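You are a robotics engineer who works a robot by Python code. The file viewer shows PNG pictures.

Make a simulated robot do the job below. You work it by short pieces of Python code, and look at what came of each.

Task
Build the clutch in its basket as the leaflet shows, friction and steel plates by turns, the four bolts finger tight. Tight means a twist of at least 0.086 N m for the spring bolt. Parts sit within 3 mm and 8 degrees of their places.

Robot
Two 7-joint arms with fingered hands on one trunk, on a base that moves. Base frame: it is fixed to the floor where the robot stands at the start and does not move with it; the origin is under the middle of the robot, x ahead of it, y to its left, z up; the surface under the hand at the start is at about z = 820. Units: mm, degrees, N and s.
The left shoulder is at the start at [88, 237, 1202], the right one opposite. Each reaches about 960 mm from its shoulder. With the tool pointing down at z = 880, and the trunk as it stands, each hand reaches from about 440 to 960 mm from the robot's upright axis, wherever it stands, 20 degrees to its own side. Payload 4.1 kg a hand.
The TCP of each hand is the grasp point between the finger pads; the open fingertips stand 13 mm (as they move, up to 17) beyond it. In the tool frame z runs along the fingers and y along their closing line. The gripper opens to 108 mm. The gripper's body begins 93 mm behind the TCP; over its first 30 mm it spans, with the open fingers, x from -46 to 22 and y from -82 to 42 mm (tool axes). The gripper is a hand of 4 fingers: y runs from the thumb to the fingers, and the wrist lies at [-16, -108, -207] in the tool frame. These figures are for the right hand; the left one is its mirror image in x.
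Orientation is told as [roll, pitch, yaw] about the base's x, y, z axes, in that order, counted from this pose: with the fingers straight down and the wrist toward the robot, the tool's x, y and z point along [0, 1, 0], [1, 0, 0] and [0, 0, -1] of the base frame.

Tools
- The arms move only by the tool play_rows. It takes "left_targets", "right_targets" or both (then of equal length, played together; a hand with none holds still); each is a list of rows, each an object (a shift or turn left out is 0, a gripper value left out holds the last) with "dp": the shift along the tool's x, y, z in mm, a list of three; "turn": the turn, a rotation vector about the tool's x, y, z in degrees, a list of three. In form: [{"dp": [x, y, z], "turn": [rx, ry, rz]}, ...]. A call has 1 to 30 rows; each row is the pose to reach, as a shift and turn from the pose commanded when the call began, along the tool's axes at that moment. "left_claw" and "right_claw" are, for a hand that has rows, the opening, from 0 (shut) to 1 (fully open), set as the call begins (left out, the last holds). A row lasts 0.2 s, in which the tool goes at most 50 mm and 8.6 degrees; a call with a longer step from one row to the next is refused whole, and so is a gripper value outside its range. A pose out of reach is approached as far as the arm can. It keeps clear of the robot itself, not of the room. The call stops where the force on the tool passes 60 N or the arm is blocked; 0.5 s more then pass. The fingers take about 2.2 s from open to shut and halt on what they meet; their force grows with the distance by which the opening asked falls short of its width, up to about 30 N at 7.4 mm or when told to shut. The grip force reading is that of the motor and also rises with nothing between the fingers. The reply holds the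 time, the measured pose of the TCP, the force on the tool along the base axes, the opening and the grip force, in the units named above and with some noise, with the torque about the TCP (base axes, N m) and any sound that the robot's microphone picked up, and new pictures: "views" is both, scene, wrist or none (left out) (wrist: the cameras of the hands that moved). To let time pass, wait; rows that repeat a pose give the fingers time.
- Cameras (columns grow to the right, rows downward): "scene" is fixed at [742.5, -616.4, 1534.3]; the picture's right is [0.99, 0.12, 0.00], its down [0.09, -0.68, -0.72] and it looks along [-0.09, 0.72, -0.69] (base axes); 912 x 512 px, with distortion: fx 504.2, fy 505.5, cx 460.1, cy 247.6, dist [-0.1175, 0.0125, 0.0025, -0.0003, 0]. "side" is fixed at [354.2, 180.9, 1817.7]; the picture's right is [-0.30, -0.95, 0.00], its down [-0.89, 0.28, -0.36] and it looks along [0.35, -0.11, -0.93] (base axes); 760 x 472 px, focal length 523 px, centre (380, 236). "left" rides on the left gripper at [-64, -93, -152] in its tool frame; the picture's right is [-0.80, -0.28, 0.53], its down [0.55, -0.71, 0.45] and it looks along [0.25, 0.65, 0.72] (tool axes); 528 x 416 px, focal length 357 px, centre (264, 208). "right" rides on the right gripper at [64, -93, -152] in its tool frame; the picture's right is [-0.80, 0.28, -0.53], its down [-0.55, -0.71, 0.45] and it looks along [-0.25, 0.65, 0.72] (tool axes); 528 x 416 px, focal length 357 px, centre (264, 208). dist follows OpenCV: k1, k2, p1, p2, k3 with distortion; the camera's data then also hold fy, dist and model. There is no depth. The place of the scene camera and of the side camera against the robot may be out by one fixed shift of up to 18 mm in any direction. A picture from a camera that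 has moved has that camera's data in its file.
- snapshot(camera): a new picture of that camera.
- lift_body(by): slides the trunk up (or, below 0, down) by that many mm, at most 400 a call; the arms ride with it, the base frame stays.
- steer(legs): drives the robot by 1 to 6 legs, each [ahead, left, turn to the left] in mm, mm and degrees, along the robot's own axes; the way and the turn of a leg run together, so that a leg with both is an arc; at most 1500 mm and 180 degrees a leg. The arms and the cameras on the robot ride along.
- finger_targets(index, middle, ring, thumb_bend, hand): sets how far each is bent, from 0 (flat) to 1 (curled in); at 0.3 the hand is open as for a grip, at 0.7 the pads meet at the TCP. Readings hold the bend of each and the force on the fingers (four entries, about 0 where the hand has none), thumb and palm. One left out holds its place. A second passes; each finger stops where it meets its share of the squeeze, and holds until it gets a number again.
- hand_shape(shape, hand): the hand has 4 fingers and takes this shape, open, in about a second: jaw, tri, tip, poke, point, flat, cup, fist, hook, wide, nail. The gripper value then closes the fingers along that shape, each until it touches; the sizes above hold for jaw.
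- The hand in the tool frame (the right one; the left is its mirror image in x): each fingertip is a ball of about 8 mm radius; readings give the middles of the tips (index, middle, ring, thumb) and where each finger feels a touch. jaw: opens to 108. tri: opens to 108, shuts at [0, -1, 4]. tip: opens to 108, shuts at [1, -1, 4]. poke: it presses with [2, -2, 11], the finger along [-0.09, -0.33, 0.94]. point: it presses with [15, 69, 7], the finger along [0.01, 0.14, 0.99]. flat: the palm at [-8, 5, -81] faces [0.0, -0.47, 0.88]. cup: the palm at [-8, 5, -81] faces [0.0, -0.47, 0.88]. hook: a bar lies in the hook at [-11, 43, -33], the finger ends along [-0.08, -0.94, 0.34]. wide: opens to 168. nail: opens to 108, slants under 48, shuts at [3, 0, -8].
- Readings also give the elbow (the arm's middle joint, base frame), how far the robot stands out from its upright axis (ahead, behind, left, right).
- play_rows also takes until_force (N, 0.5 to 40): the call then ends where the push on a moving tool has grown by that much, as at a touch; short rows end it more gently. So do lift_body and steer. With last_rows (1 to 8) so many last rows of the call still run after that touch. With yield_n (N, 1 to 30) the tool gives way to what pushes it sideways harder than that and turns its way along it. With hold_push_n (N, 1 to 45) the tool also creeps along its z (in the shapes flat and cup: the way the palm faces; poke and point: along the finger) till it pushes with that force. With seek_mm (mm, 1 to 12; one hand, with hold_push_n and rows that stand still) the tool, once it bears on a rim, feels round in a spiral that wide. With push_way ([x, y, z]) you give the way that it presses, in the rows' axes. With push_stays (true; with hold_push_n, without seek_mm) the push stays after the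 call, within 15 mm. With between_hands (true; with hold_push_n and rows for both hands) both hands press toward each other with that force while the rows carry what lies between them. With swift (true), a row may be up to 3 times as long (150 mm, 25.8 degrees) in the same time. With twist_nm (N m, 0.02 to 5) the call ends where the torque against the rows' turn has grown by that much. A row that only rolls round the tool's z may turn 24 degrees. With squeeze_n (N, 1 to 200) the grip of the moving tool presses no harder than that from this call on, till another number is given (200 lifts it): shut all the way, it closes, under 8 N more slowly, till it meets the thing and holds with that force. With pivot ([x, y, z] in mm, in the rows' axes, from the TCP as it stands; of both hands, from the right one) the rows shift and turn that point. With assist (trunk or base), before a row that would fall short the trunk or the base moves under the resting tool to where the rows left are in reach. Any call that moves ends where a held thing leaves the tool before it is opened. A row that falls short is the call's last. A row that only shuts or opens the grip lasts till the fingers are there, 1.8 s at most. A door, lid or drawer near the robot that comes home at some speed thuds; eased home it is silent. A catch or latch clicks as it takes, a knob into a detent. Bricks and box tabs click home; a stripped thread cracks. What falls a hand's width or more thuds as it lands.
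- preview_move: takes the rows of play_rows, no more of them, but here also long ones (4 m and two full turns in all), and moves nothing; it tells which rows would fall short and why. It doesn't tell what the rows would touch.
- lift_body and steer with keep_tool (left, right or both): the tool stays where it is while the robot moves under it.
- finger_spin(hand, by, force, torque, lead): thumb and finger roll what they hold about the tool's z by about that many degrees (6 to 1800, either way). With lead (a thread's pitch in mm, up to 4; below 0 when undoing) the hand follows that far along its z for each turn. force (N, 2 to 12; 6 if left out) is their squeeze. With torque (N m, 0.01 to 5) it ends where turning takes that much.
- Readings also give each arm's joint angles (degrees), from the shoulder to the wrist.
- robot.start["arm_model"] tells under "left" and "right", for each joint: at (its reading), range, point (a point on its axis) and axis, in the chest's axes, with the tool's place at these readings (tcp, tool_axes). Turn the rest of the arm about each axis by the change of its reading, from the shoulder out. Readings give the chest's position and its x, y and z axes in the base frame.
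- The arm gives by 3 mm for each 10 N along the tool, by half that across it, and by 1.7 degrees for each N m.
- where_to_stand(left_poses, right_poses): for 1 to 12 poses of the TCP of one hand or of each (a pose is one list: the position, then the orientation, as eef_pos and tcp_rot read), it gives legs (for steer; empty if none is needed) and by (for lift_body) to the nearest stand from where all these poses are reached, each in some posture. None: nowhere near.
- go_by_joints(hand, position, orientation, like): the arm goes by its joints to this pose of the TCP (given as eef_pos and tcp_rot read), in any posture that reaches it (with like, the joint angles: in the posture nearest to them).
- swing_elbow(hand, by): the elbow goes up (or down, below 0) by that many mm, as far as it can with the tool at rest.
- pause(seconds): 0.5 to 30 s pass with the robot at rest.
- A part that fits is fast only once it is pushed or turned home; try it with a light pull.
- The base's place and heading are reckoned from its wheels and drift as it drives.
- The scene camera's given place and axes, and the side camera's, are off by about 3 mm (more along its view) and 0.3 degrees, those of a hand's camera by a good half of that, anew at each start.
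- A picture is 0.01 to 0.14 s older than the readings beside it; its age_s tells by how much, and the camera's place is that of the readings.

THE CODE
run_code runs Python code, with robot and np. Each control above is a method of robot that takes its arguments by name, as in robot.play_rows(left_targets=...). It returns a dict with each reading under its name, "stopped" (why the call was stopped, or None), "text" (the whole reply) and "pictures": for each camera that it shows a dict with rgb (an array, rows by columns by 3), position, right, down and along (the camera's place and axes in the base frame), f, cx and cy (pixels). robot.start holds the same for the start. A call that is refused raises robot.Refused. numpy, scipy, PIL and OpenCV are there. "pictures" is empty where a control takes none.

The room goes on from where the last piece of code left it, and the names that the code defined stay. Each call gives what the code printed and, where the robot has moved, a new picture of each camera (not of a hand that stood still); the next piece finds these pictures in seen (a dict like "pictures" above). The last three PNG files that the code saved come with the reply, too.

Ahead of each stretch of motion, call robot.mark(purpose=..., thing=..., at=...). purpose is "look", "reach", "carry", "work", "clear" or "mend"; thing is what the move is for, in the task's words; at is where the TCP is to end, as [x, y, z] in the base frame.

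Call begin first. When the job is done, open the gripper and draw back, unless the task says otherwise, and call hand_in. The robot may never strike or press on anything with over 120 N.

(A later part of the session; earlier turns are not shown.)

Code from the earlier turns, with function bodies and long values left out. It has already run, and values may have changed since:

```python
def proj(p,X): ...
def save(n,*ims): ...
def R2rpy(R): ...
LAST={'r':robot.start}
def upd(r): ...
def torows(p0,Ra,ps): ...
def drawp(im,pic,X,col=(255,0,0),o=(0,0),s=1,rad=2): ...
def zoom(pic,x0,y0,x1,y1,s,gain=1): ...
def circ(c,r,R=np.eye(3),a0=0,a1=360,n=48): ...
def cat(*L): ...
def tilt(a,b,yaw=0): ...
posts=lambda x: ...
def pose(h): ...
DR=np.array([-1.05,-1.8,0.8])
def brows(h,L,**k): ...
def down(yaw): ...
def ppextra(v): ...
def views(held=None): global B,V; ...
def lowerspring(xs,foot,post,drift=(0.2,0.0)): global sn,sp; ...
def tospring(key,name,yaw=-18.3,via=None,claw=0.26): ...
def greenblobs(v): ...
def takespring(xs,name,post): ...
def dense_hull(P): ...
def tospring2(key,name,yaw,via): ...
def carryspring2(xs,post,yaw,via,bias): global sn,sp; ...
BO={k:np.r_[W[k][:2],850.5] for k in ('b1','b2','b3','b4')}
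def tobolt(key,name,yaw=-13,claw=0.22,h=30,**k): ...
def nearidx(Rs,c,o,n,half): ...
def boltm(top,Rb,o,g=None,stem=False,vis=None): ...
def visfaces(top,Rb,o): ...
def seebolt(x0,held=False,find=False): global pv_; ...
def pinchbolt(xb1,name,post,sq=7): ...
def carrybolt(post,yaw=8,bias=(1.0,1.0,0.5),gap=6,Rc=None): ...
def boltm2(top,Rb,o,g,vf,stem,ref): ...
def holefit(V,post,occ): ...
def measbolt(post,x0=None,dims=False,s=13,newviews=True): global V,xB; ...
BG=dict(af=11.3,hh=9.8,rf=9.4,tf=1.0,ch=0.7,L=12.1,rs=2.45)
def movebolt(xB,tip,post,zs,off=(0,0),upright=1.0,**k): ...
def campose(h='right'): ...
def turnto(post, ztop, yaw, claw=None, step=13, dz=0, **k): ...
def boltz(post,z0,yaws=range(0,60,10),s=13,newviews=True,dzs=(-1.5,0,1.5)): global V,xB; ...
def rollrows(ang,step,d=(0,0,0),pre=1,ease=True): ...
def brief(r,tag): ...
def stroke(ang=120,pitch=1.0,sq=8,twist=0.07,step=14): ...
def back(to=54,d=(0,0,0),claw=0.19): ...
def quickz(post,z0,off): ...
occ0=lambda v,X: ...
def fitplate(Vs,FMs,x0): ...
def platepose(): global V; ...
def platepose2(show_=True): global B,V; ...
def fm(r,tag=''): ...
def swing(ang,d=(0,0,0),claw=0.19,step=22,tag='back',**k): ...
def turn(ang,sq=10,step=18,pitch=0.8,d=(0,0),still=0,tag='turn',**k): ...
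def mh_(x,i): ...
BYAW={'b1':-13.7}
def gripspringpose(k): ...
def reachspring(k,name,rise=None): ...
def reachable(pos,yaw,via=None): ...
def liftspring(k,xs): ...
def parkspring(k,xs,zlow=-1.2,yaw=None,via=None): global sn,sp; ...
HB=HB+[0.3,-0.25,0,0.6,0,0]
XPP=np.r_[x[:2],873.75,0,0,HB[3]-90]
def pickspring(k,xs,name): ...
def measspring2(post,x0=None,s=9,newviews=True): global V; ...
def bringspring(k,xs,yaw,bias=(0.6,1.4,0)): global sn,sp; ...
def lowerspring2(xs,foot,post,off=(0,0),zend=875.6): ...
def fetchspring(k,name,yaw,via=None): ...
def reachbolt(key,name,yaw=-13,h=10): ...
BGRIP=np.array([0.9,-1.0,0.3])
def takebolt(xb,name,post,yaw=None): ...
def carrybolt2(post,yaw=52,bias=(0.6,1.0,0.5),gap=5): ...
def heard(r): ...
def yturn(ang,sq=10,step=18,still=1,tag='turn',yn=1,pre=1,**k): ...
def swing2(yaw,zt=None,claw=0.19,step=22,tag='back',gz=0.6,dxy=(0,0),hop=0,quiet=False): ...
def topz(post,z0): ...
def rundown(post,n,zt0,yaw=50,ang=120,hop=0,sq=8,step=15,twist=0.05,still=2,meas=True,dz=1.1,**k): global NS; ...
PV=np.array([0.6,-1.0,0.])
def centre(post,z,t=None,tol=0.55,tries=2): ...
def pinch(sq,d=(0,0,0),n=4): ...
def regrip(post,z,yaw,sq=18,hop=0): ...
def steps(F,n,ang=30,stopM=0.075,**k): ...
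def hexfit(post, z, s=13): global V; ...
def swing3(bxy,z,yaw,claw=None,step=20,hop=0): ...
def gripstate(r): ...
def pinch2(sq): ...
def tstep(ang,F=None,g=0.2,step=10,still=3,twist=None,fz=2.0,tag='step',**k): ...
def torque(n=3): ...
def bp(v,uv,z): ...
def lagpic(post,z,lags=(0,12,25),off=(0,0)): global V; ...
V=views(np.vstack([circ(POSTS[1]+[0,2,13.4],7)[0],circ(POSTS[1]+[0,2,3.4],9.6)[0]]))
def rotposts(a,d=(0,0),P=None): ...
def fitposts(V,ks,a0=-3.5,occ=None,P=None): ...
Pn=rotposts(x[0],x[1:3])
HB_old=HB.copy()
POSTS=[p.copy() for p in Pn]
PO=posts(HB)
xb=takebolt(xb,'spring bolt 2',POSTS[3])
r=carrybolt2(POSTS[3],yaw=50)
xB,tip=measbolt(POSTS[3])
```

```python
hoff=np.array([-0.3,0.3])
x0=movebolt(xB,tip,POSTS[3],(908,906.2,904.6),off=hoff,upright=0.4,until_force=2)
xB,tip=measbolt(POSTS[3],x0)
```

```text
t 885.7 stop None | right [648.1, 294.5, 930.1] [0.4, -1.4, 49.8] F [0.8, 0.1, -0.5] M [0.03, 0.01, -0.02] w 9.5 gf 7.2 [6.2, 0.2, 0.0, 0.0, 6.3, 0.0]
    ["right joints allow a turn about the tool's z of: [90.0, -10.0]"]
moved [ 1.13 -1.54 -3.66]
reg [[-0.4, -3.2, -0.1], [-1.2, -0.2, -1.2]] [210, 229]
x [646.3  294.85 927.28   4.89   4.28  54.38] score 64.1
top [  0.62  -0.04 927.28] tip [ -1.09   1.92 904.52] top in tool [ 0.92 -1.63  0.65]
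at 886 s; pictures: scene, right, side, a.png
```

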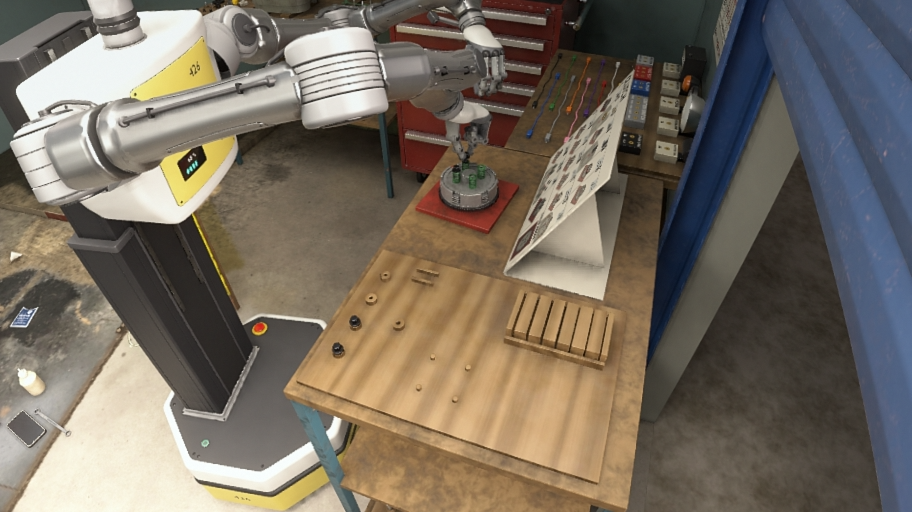

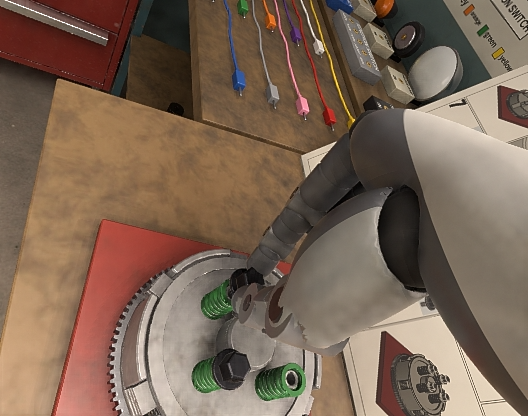

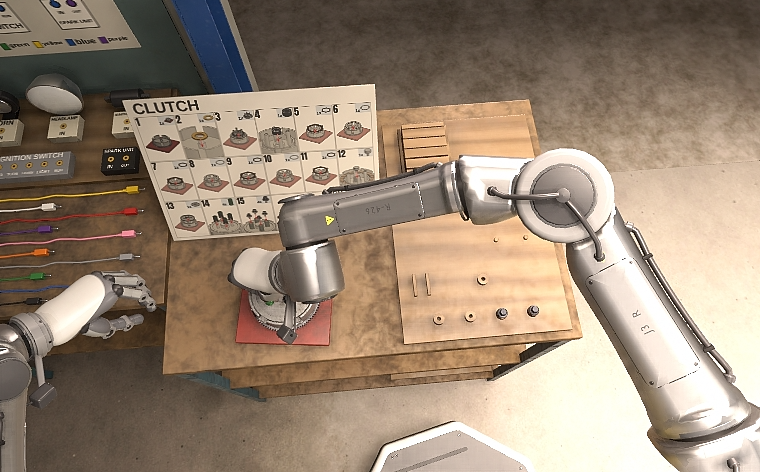

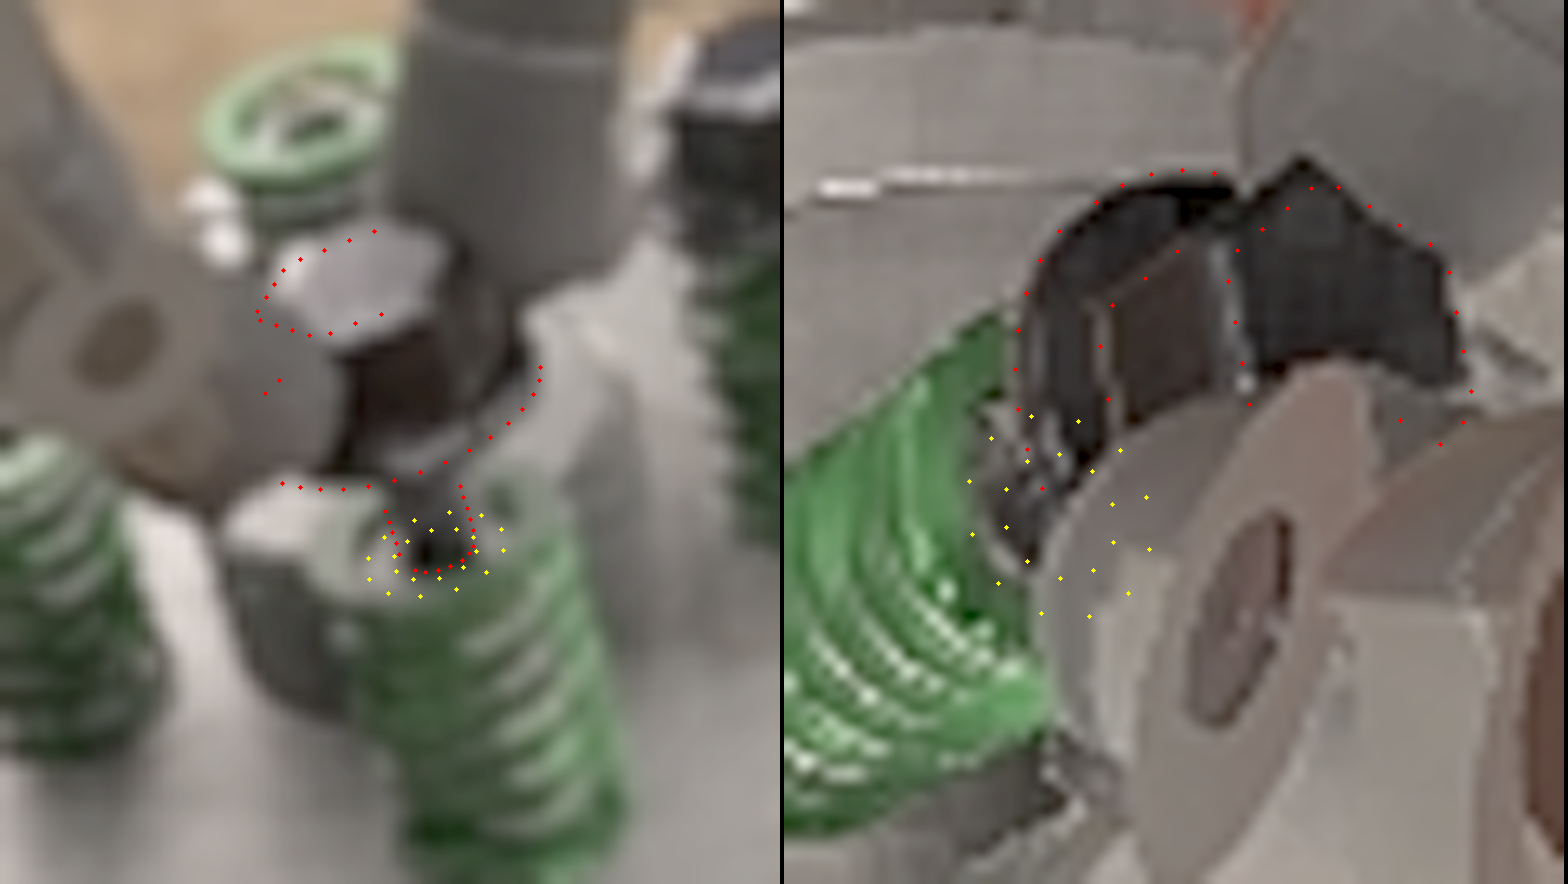

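```python
def showbolt(x,post,s=13,new=True):
    global V
    top=x[:3]
    if new: V=views(np.vstack([circ(top,7)[0],circ(top-[0,0,10],9.5)[0],circ(top-[0,0,23],3)[0]]))
    ims=[]; Rb=tilt(*x[3:6])
    for i,v in enumerate(V):
        u=proj(v,np.array([x[:3]-[0,0,15]]))[0].round().astype(int); b=(u[0]-30,u[1]-34,u[0]+30,u[1]+34); im=zoom(v,*b,s,1.6)
        drawp(im,v,boltm2(x[:3],Rb,v['position'],BG,visfaces(x[:3],Rb,v['position']),i==0,(x[:3],Rb))[0],(255,0,0),b[:2],s,2); drawp(im,v,cat(circ(post,4.5,n=12),circ(post,2.75,n=10))[0],(255,255,0),b[:2],s,2); ims.append(im)
    save('a.png',*ims); tip=x[:3]-Rb[:,2]*22.9; print('top',(x[:3]-post*[1,1,0]).round(2),'tip',(tip-post*[1,1,0]).round(2),'tilt',x[3:5].round(1))
showbolt(x0,POSTS[3])
```

```text
reg [[-0.4, -3.2, -0.1], [-1.2, -0.2, -1.2]] [210, 229]
top [  0.26   0.98 928.31] tip [ -0.27   0.05 905.43] tilt [-2.3  1.3]
at 886 s; pictures: a.png
```

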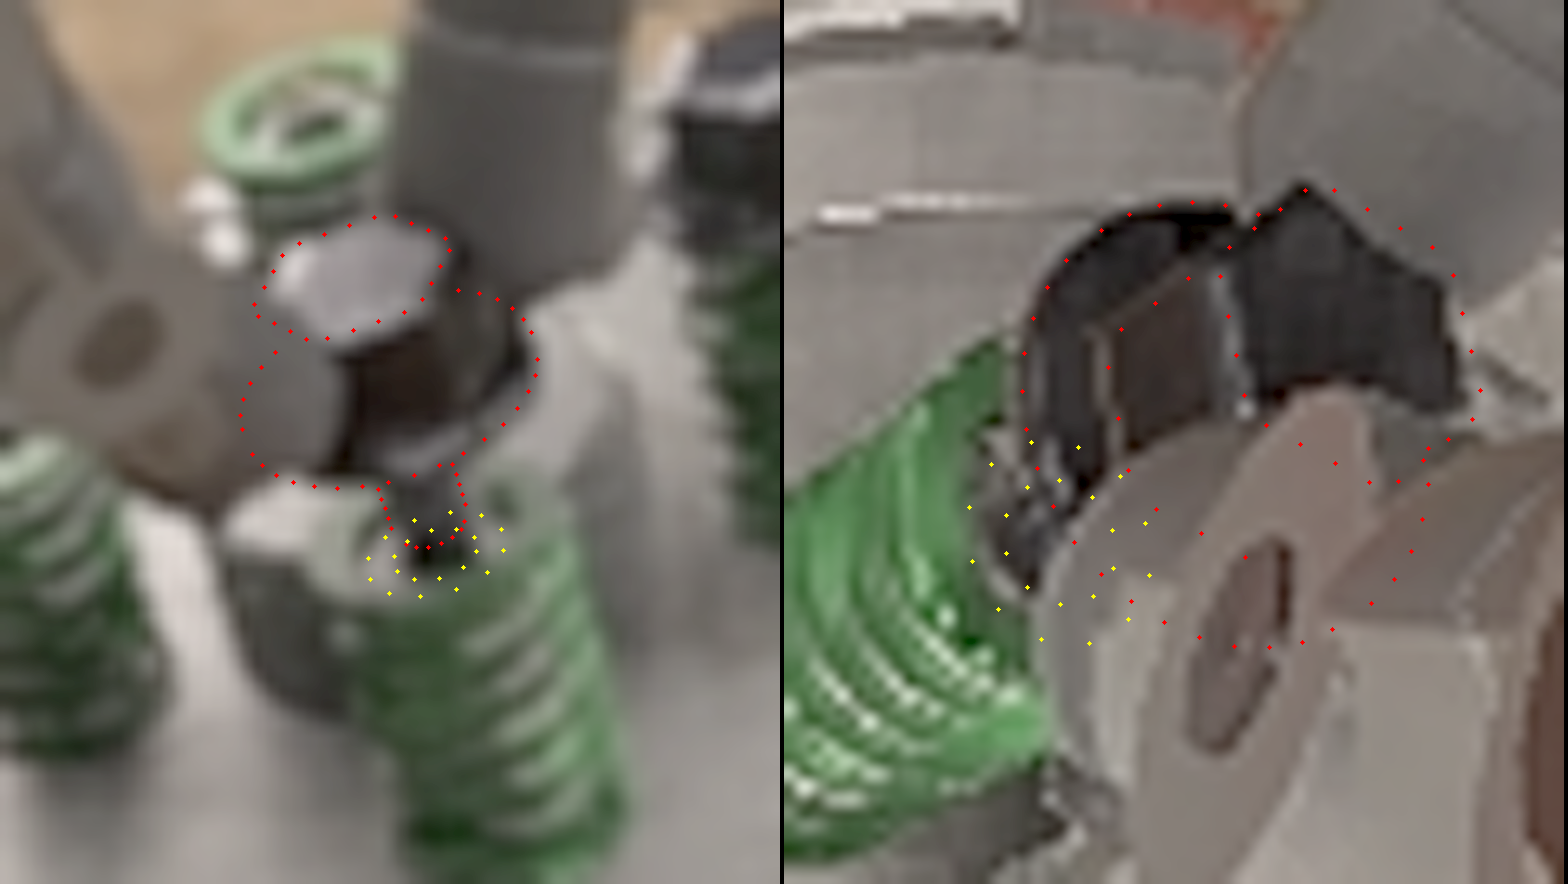

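```python
p0,_=pose('right')
r=brows('right',[[0,0,-z_] for z_ in (1.5,3,4.5,6,7.2,8)],until_force=2); print(heard(r))
p1,_=pose('right'); print((p1-p0).round(2))
x1=x0.copy(); x1[:3]+=p1-p0
xB,tip=measbolt(POSTS[3],x1)
```

```text
t 887.7 stop stopped in row 6 (right hand): the force on the tool changed by as much as was asked; the commanded pose now lies on the row's line, as far along as the tool got | right [647.0, 294.8, 923.2] [0.4, -1.4, 49.8] F [-0.5, -0.6, 0.7] M [0.0, 0.0, -0.02] w 9.5 gf 7.1 [6.2, 0.1, 0.0, 0.1, 6.6, 0.0]
    ["right joints allow a turn about the tool's z of: [90.0, -10.0]", "stopped in row 6 (right hand): the force on the tool changed by as much as was asked; the commanded pose now lies on the row's line, as far along as the tool got"]
[]
[-1.1   0.15 -6.87]
reg [[-0.4, -3.4, -0.1], [-0.4, -1.1, -0.6]] [209, 227]
x [644.87 295.32 921.76  -0.49  -4.18  51.29] score 56.7
top [ -0.81   0.44 921.76] tip [  0.86   0.24 898.92] top in tool [ 2.58 -1.43 -0.12]
at 888 s; pictures: scene, right, side, a.png
```

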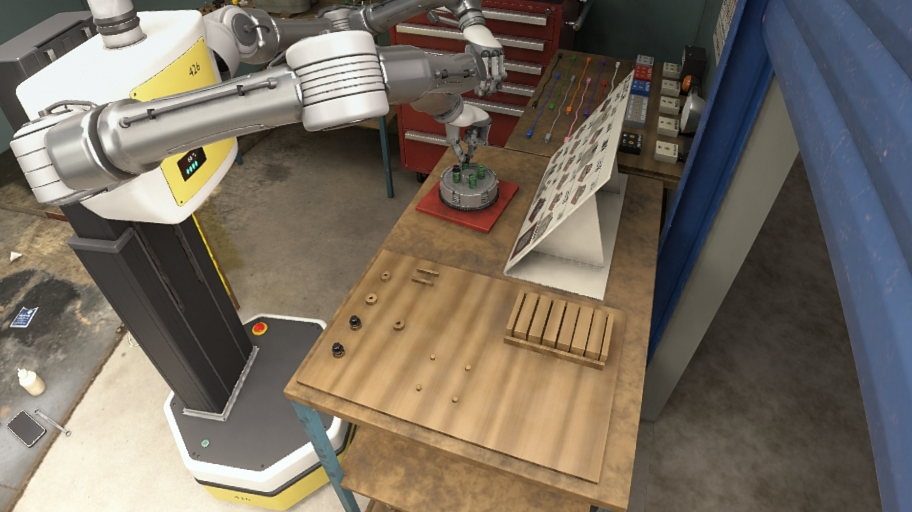

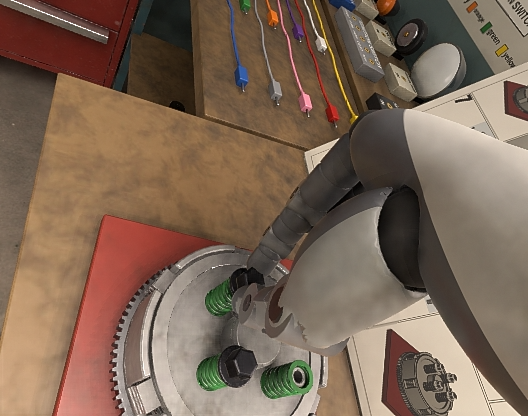

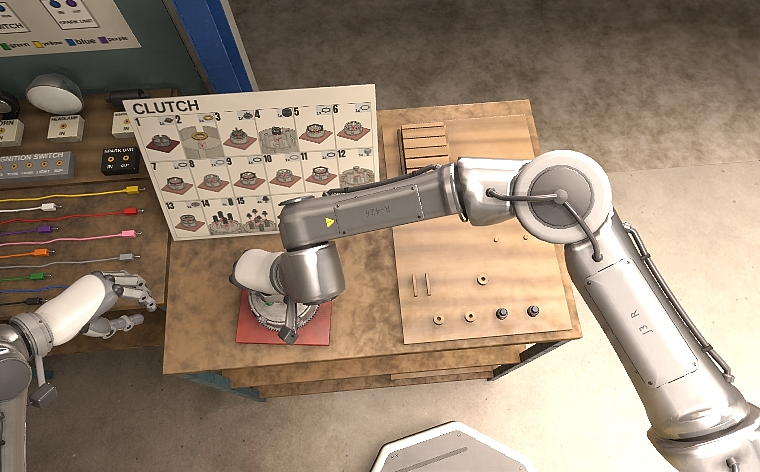

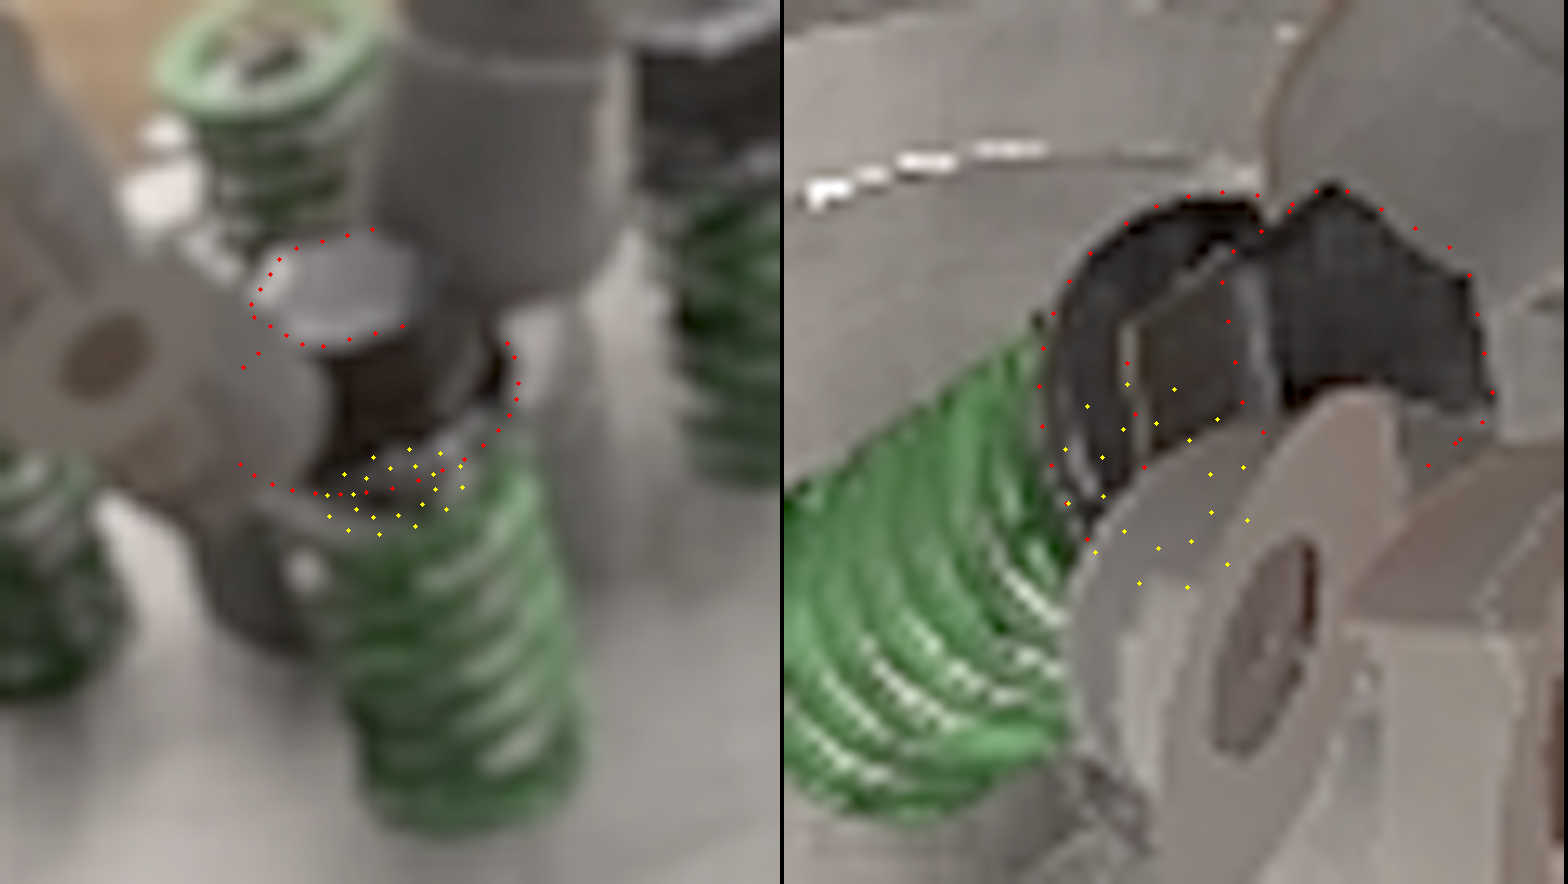

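```python
def prevturn(a):
    rows=[{'dp':[0,0,0],'turn':[0,0,float(a*f)]} for f in np.linspace(0.1,1,10)]
    return robot.preview_move(right_targets=rows)['text'].split('\n')[0][:200]
for a in (110,114,118,122,-6,-9): print(a,prevturn(a))
robot.mark(purpose='work',thing='spring bolt 2',at=(POSTS[3]+DR+[0,0,15.5]).round(1).tolist())
NS=0
F=yturn(110,sq=8,step=15,hold_push_n=2,twist_nm=0.05); NS+=1; print(LAST['r']['text'].split('\n')[-3:]); gripstate(LAST['r'])
x,t=topz(POSTS[3],921.2)
```

```text
110 every row is in reach
114 every row is in reach
118 every row is in reach
122 right hand would fall short: row 10 (row 10: the arm would meet the robot's body; short by 0.0 mm and 9.0 degrees; another posture of the arm reaches the last pose; with assist the robot looks for a p
-6 every row is in reach
-9 every row is in reach
[2.2, 1.7] turn t 890.7  [646.2, 293.0, 923.9] yaw -59.9 F [-2.4 -0.7  0.2] Ft [-2.4 -0.6 -0.3] M [0.01, -0.01, 0.0] w 9.2 ff 7.1 7.8 [1.5, 4.9, 3.6] []
['stands out: [648.0, 289.0, 667.0, 320.0]', 'chest position: [79.5, 63.4, 1167.6]', 'chest axes: [[1.0, 0.001, -0.0034], [-0.001, 1.0, -0.0031], [0.0034, 0.0031, 1.0]]']
        grip: span 11.2  x 1.5/1.4  z 3.6/2.6  ff 7/8 ok
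   top 920.68 off [-0.3 -0.2] in tool [ 1.  -1.7  1.3] regz -0.7
at 891 s; pictures: scene, right, side, a.png
```

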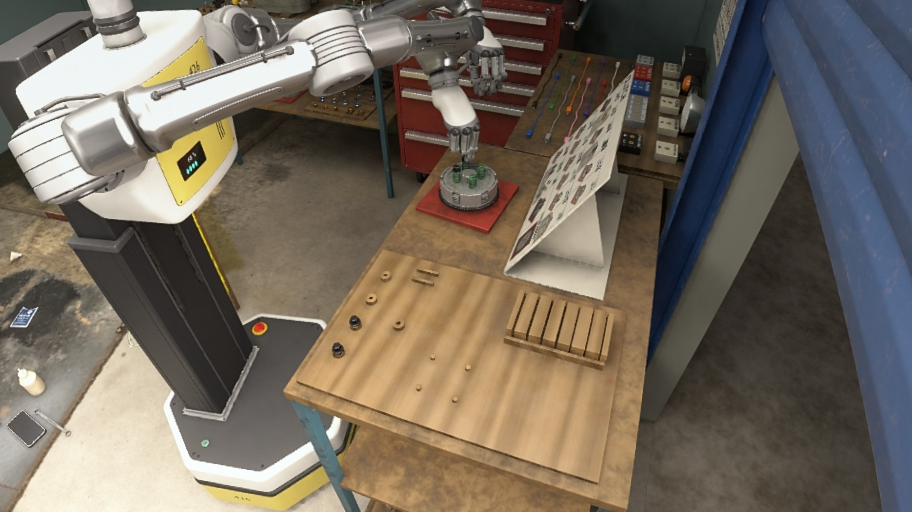

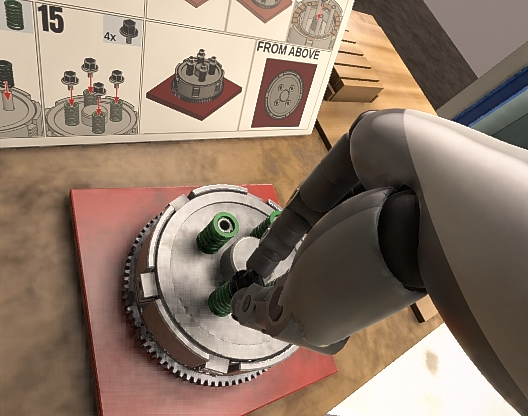

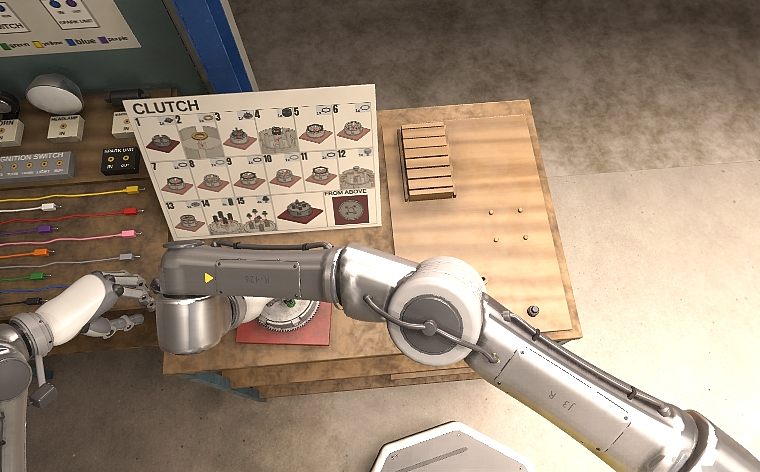

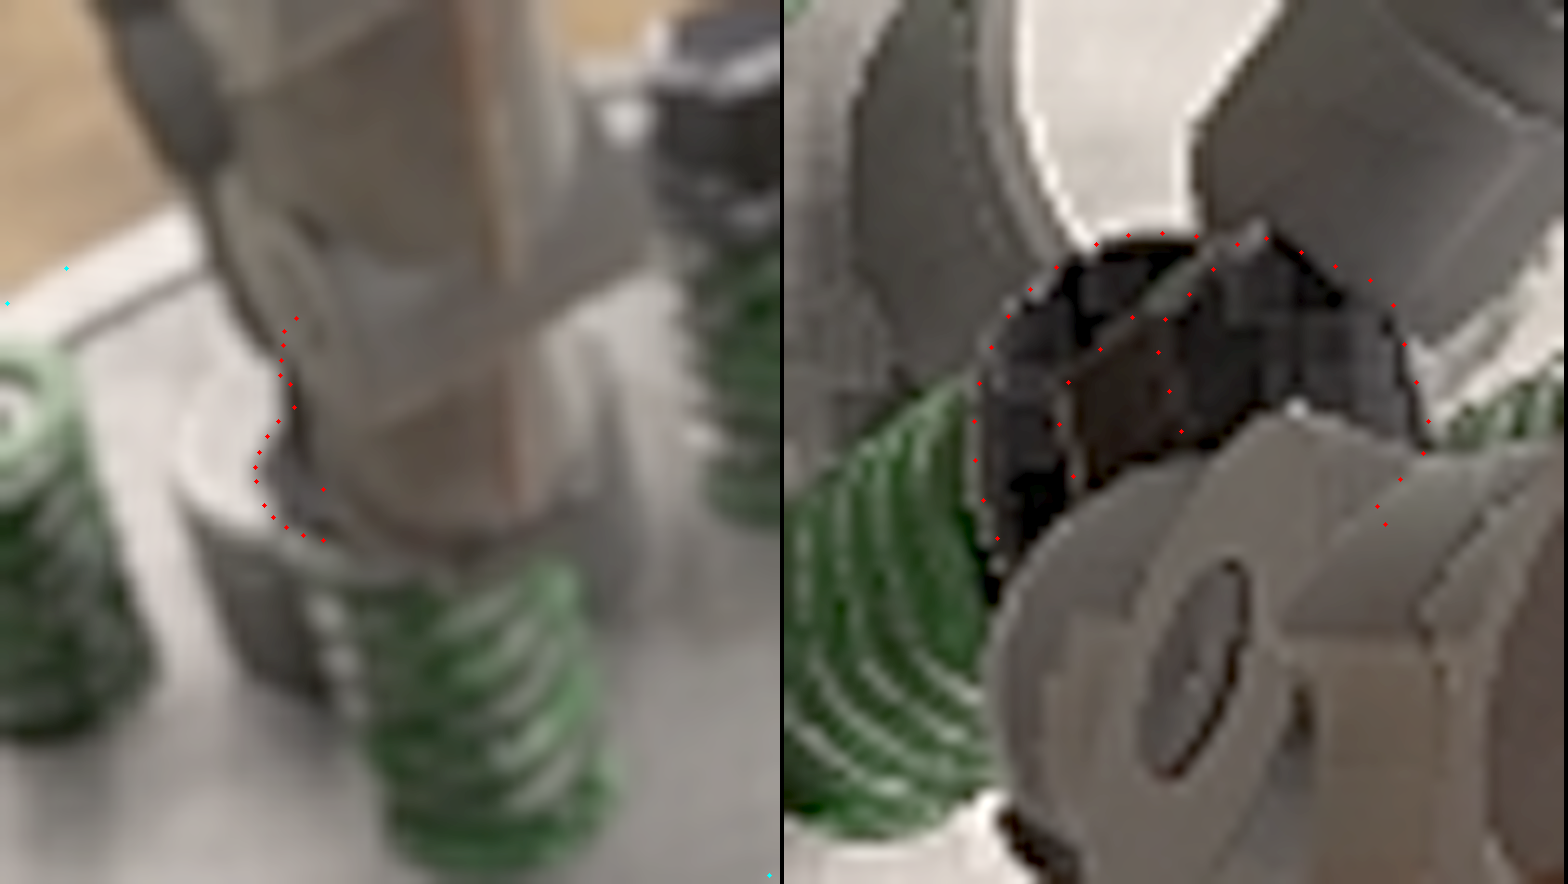

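```python
z=rundown(POSTS[3],2,921.1,yaw=55,ang=116,hop=0,dz=1.6,hold_push_n=2); print(z,NS)
```

```text
back t 893.6  [646.7, 294.1, 923.2] yaw 55.3 F [ 1.3  0.  -0.3] Ft [-1.1  0.7  0.3] M [-0.01, -0.02, 0.0] w 21.1 ff 0.1 0.1  []
   top 921.41 off [-0.2  0.4] in tool [1.4 0.1 0.5] regz 0.6
[1.0, 1.2] turn t 897.4  [645.3, 293.2, 921.9] yaw -61.0 Fm [-2.2  1.4  1.6] Ft [-1.2 -2.3 -1.5] M [0.04, 0.01, 0.01] w 7.9 ff 6.8 10.0 [0.1, 5.9, 5.4] []
back t 900.5  [646.3, 292.8, 922.0] yaw 55.4 F [1.1 0.3 0. ] Ft [-0.7  0.9 -0. ] M [0.01, 0.03, -0.01] w 23.5 ff 0.1 0.1  []
   top 921.23 off [-0.3  0.5] in tool [ 1.1  0.8 -1.6] regz -1.8
[0.7, 0.9] turn t 904.3  [646.0, 292.1, 921.3] yaw -61.0 Fm [-2.3  0.6  3.3] Ft [-1.7 -1.7 -3.3] M [0.01, 0.0, 0.01] w 8.0 ff 7.0 8.7 [-0.6, 6.5, 4.8] []
920.6854393293739 3
at 904 s; pictures: scene, side, a.png
```

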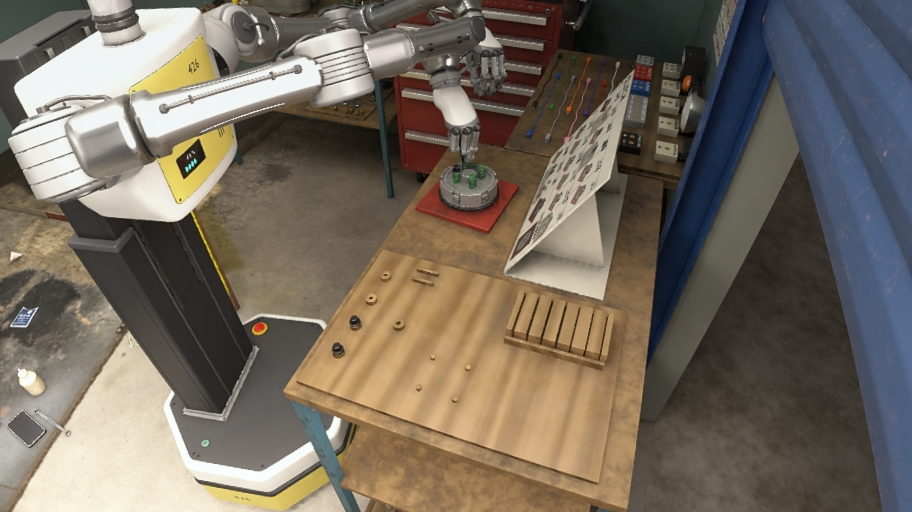

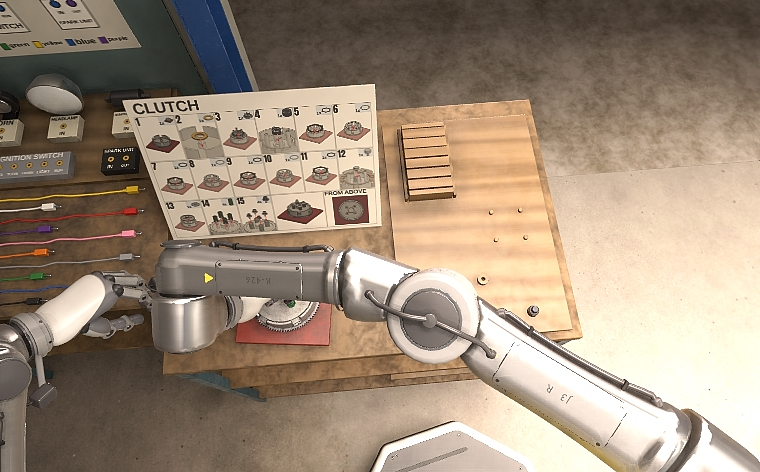

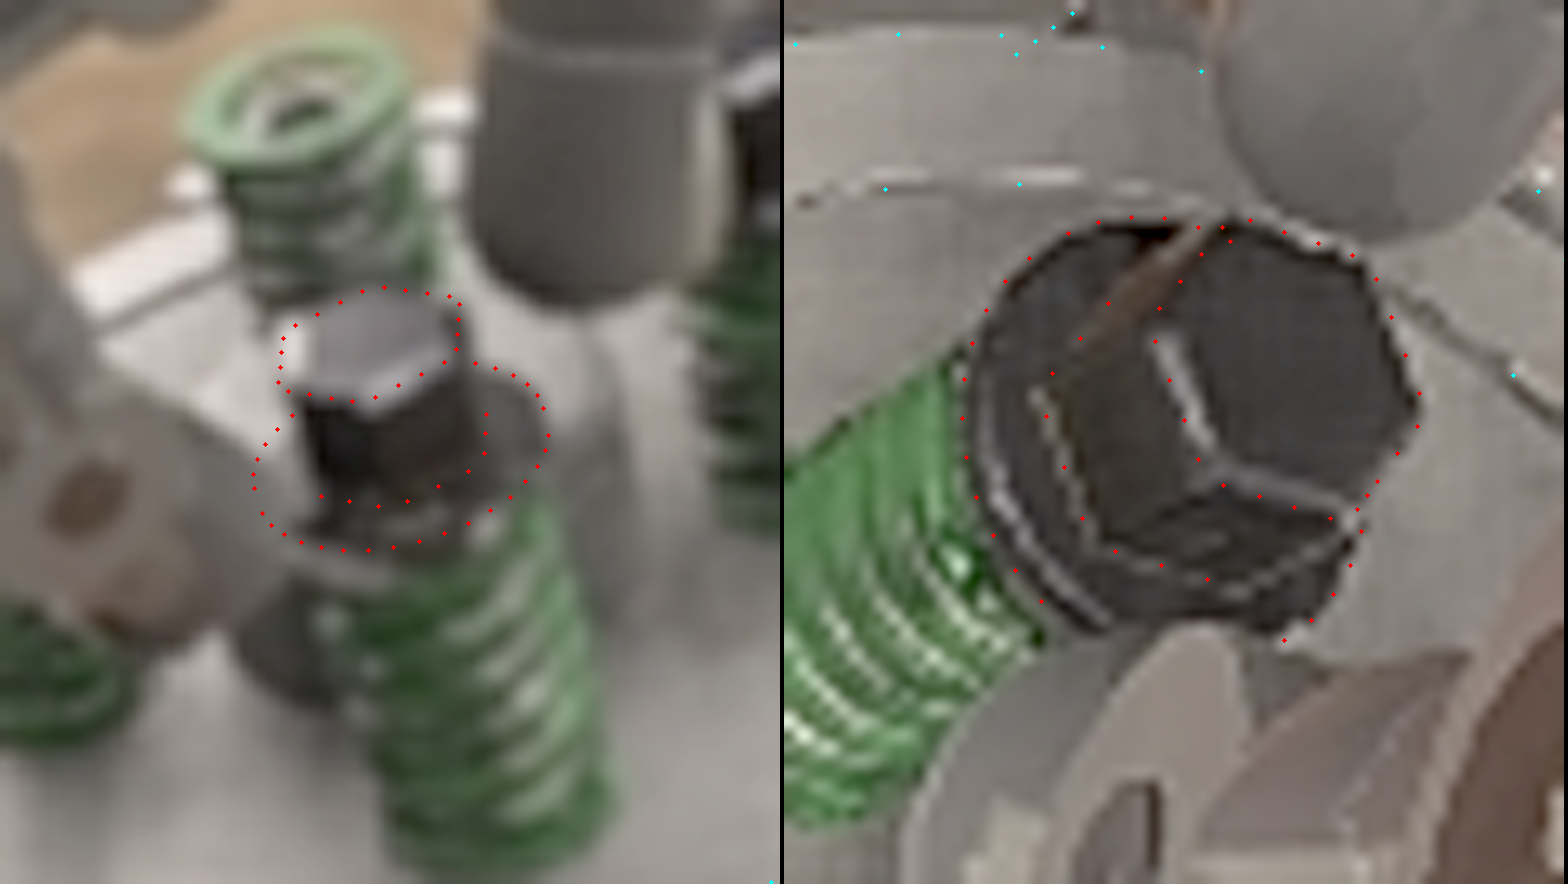

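```python
def zleft(post,x):
    v=V[0]; o=v['position']; Rb=tilt(0,0,x[-1] if len(x)==4 else x[5]); top=np.r_[post[:2],x[2]]; vf=visfaces(top,Rb,o)
    return None
z=rundown(POSTS[3],2,920.6,yaw=55,ang=116,hop=0,dz=1.8); print(z,NS)
```

```text
back t 907.4  [646.4, 294.2, 921.4] yaw 55.0 F [ 0.7 -0.7 -0.5] Ft [-1.  -0.2  0.5] M [-0.01, -0.02, 0.04] w 23.0 ff 0.1 0.1  []
   top 920.93 off [-0.4  0.6] in tool [ 1.7 -0.4 -1. ] regz -0.5
[1.0, 1.3] turn t 910.3  [645.9, 292.1, 920.4] yaw -61.0 Fm [-3.2 -1.6  0. ] Ft [-3.5 -0.2 -0.1] M [-0.01, 0.01, 0.01] w 10.3 ff 6.7 7.8 [2.2, 5.1, 5.3] []
STOP turn
920.3929377294713 4
at 910 s; pictures: scene, side, a.png
```

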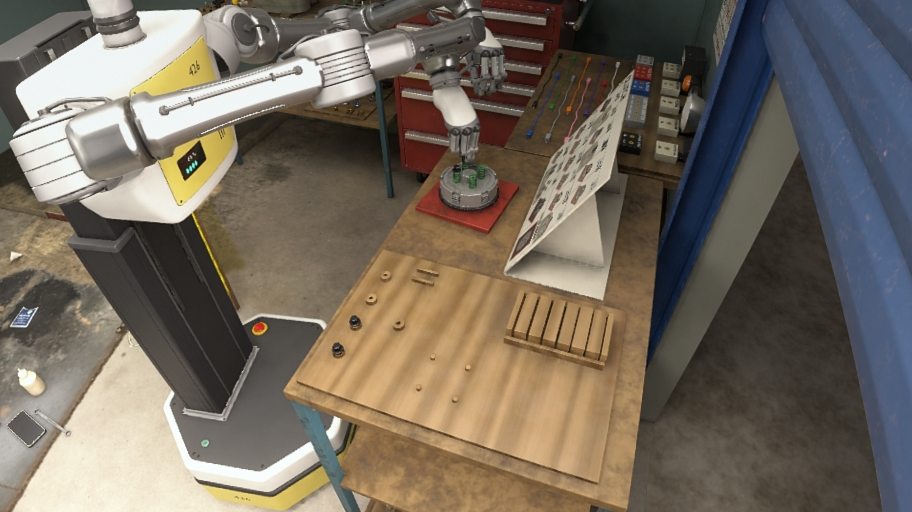

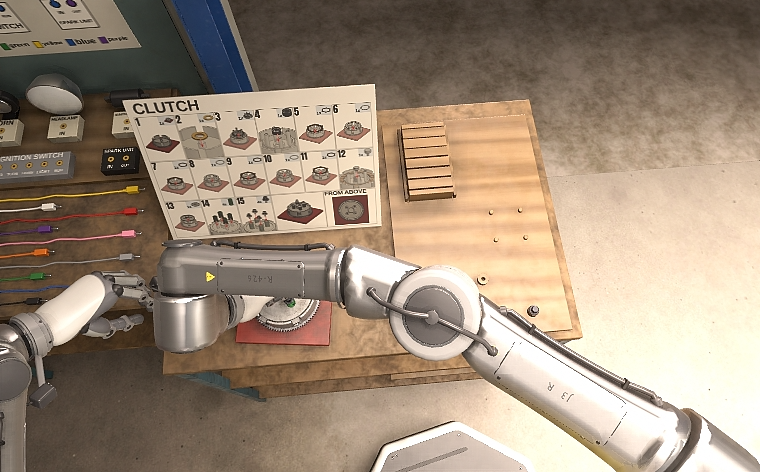

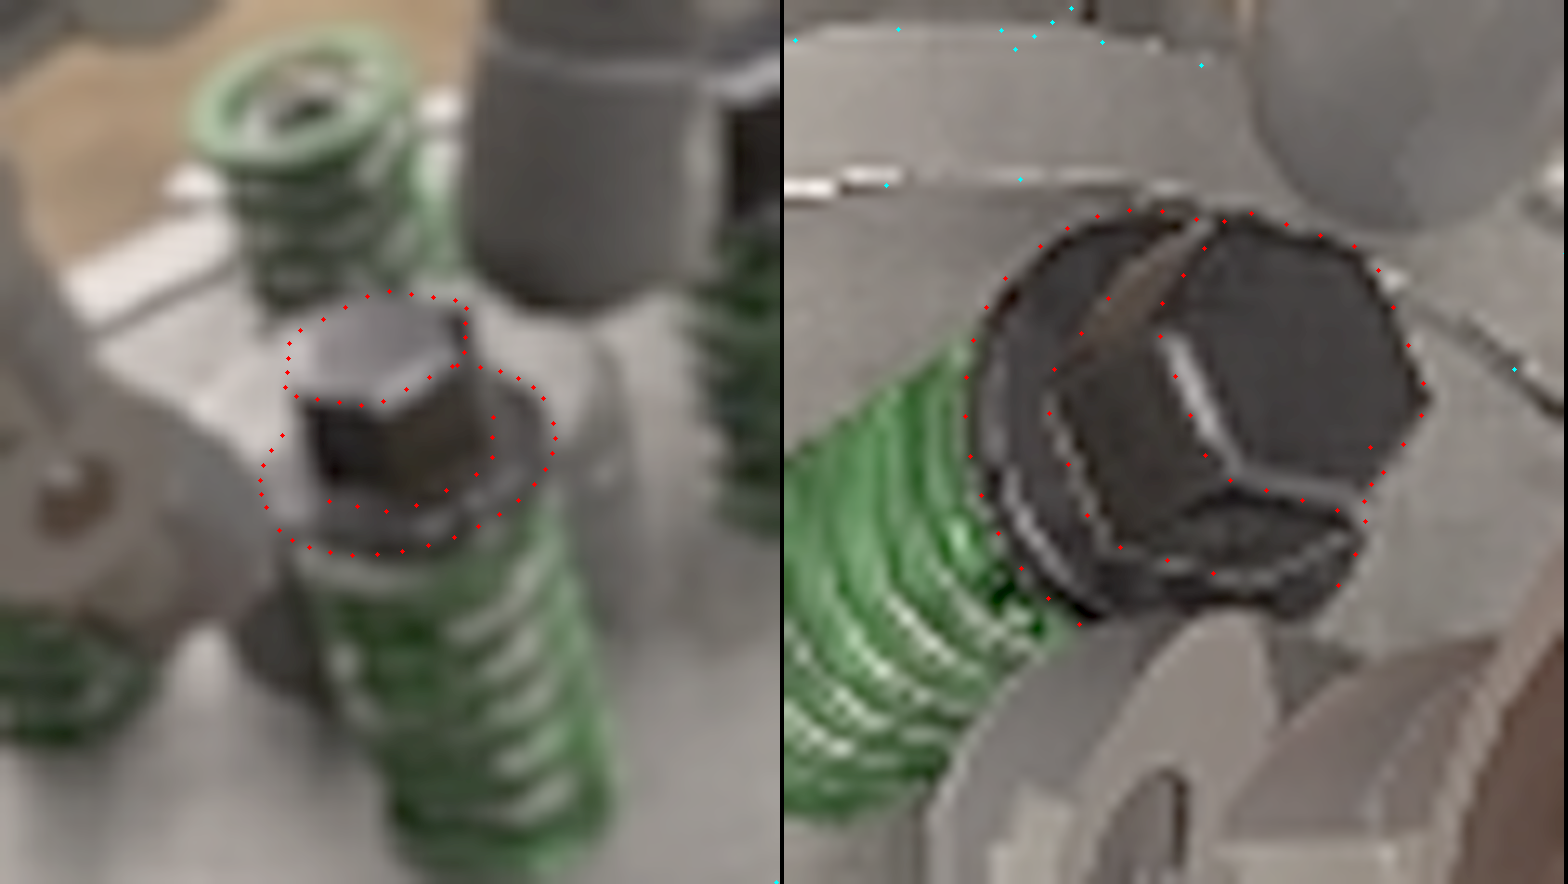

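```python
SB=np.zeros(3)
def swing4(tgt,yaw,claw=0.19,step=22,hop=0,learn=0.5):
    global SB
    p,R=pose('right'); piv=p+R@PV; y0=R2rpy(R)[2]; ang=yaw-y0
    a0=np.sign(ang)*min(5,abs(ang)*.2); N=int(np.ceil(abs(ang-a0)/step))+1; w=np.ones(N); w[0]=.7; w[-1]=.45; f=np.cumsum(w)/w.sum()
    d=np.clip(np.array(tgt)+down(yaw)@PV-piv-SB,-3,3)
    L=[(p,R),(piv-down(y0+a0)@PV+[0,0,hop*.3],down(y0+a0))]
    for a in f:
        Q=down(y0+a0+(ang-a0)*a); L.append((piv+d*min(1,a*1.5)-Q@PV+[0,0,hop*min(1,3*(1-a),.5+2*a)],Q))
    r=upd(robot.play_rows(right_targets=torows(p,R,L),right_claw=claw)); F=fm(r,'back'); e=pose('right')[0]-tgt; SB=SB+learn*e; print('   miss',e.round(1),'SB',SB.round(1)); return F
def rundown2(post,n,z,yaw=55,ang=116,hop=0,sq=9,step=15,twist=0.05,still=2,dz=2.3,lim=3.6,**k):
    global NS,AX,HIST
    for j in range(n):
        F=swing4(np.r_[AX-(down(yaw)@PV)[:2],z+dz],yaw,hop=hop)
        if np.linalg.norm(F)>3 or heard(LAST['r']): print('STOP force/sound'); return z
        x,t=topz(post,z); p,R=pose('right'); AX=0.7*AX+0.3*(p+R@t)[:2]; HIST.append((NS,round(x[2],2),round((x[3]-R2rpy(R)[2]+30)%60-30,1))); print('   AX',AX.round(1),'lag',HIST[-1][2])
        if abs(x[2]-z)<1: z=0.65*z+0.35*x[2]
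        if np.abs(t[:2]-PV[:2]).max()>2.6: print('STOP off'); return z
        F=yturn(ang,sq=sq,step=step,twist_nm=twist,still=still,**k); NS+=1; z-=1/3
        if np.linalg.norm(F[:2])>lim or LAST['r']['stopped'] or heard(LAST['r']): print('STOP turn'); return z
    return z
AX=np.array([645.4,294.6]); HIST=[]
z=rundown2(POSTS[3],3,920.55); print(z,NS,HIST)
```

```text
back t 913.5  [645.5, 295.6, 923.9] yaw 55.0 F [ 0.  -0.8 -0.3] Ft [-0.5 -0.7  0.3] M [0.03, -0.01, 0.03] w 22.6 ff 0.0 0.1  []
   miss [-0.7  0.3  0.9] SB [-0.4  0.2  0.4]
   top 920.60 off [-0.5  0.5] in tool [-0.  -0.7  1.5] regz -0.8
   AX [645.4 294.6] lag 25.0
[1.2, 0.8] turn t 916.5  [645.2, 294.6, 923.7] yaw -61.1 Fm [ 1.1 -0.7 -0.1] Ft [0.6 1.2 0.1] M [-0.01, 0.0, 0.01] w 9.4 ff 8.5 7.2 [2.1, 4.9, 3.4] []
back t 919.6  [645.6, 294.7, 923.4] yaw 55.1 F [ 0.1 -0.8  0.5] Ft [-0.5 -0.6 -0.5] M [0.02, 0.0, 0.0] w 20.7 ff 0.0 0.1  []
   miss [-0.6 -1.3  1.2] SB [-0.7 -0.5  1. ]
   top 920.30 off [-0.3  0.3] in tool [ 0.5 -0.6  1.6] regz -1.1
   AX [645.3 294.4] lag 5.1
[1.0, 0.7] turn t 923.3  [645.5, 293.6, 923.1] yaw -60.9 Fm [-1.8 -1.2 -0. ] Ft [-2.2  0.2 -0. ] M [-0.06, 0.01, 0.0] w 6.2 ff 9.0 8.4 [0.9, 5.1, 5.1] []
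back t 926.5  [646.5, 295.3, 921.9] yaw 55.2 F [0.2 1.2 0.5] Ft [ 0.5  1.1 -0.5] M [0.02, 0.0, 0.0] w 21.7 ff 0.0 0.1  []
   miss [-0.2  0.1 -0.7] SB [-0.8 -0.4  0.7]
   top 920.35 off [-0.3  0.5] in tool [ 1.2 -2.   0.6] regz 0.2
   AX [644.9 294.3] lag 4.9
[0.8, 1.2] turn t 930.2  [645.5, 294.9, 921.5] yaw -60.7 Fm [-0.8 -0.9 -0.1] Ft [-1.2  0.4  0.1] M [0.01, -0.02, 0.0] w 8.9 ff 8.2 7.8 [1.0, 4.6, 3.7] []
919.7391741471625 7 [(4, np.float64(920.6), np.float64(25.0)), (5, np.float64(920.3), np.float64(5.1)), (6, np.float64(920.35), np.float64(4.9))]
at 930 s; pictures: scene, side, a.png
```

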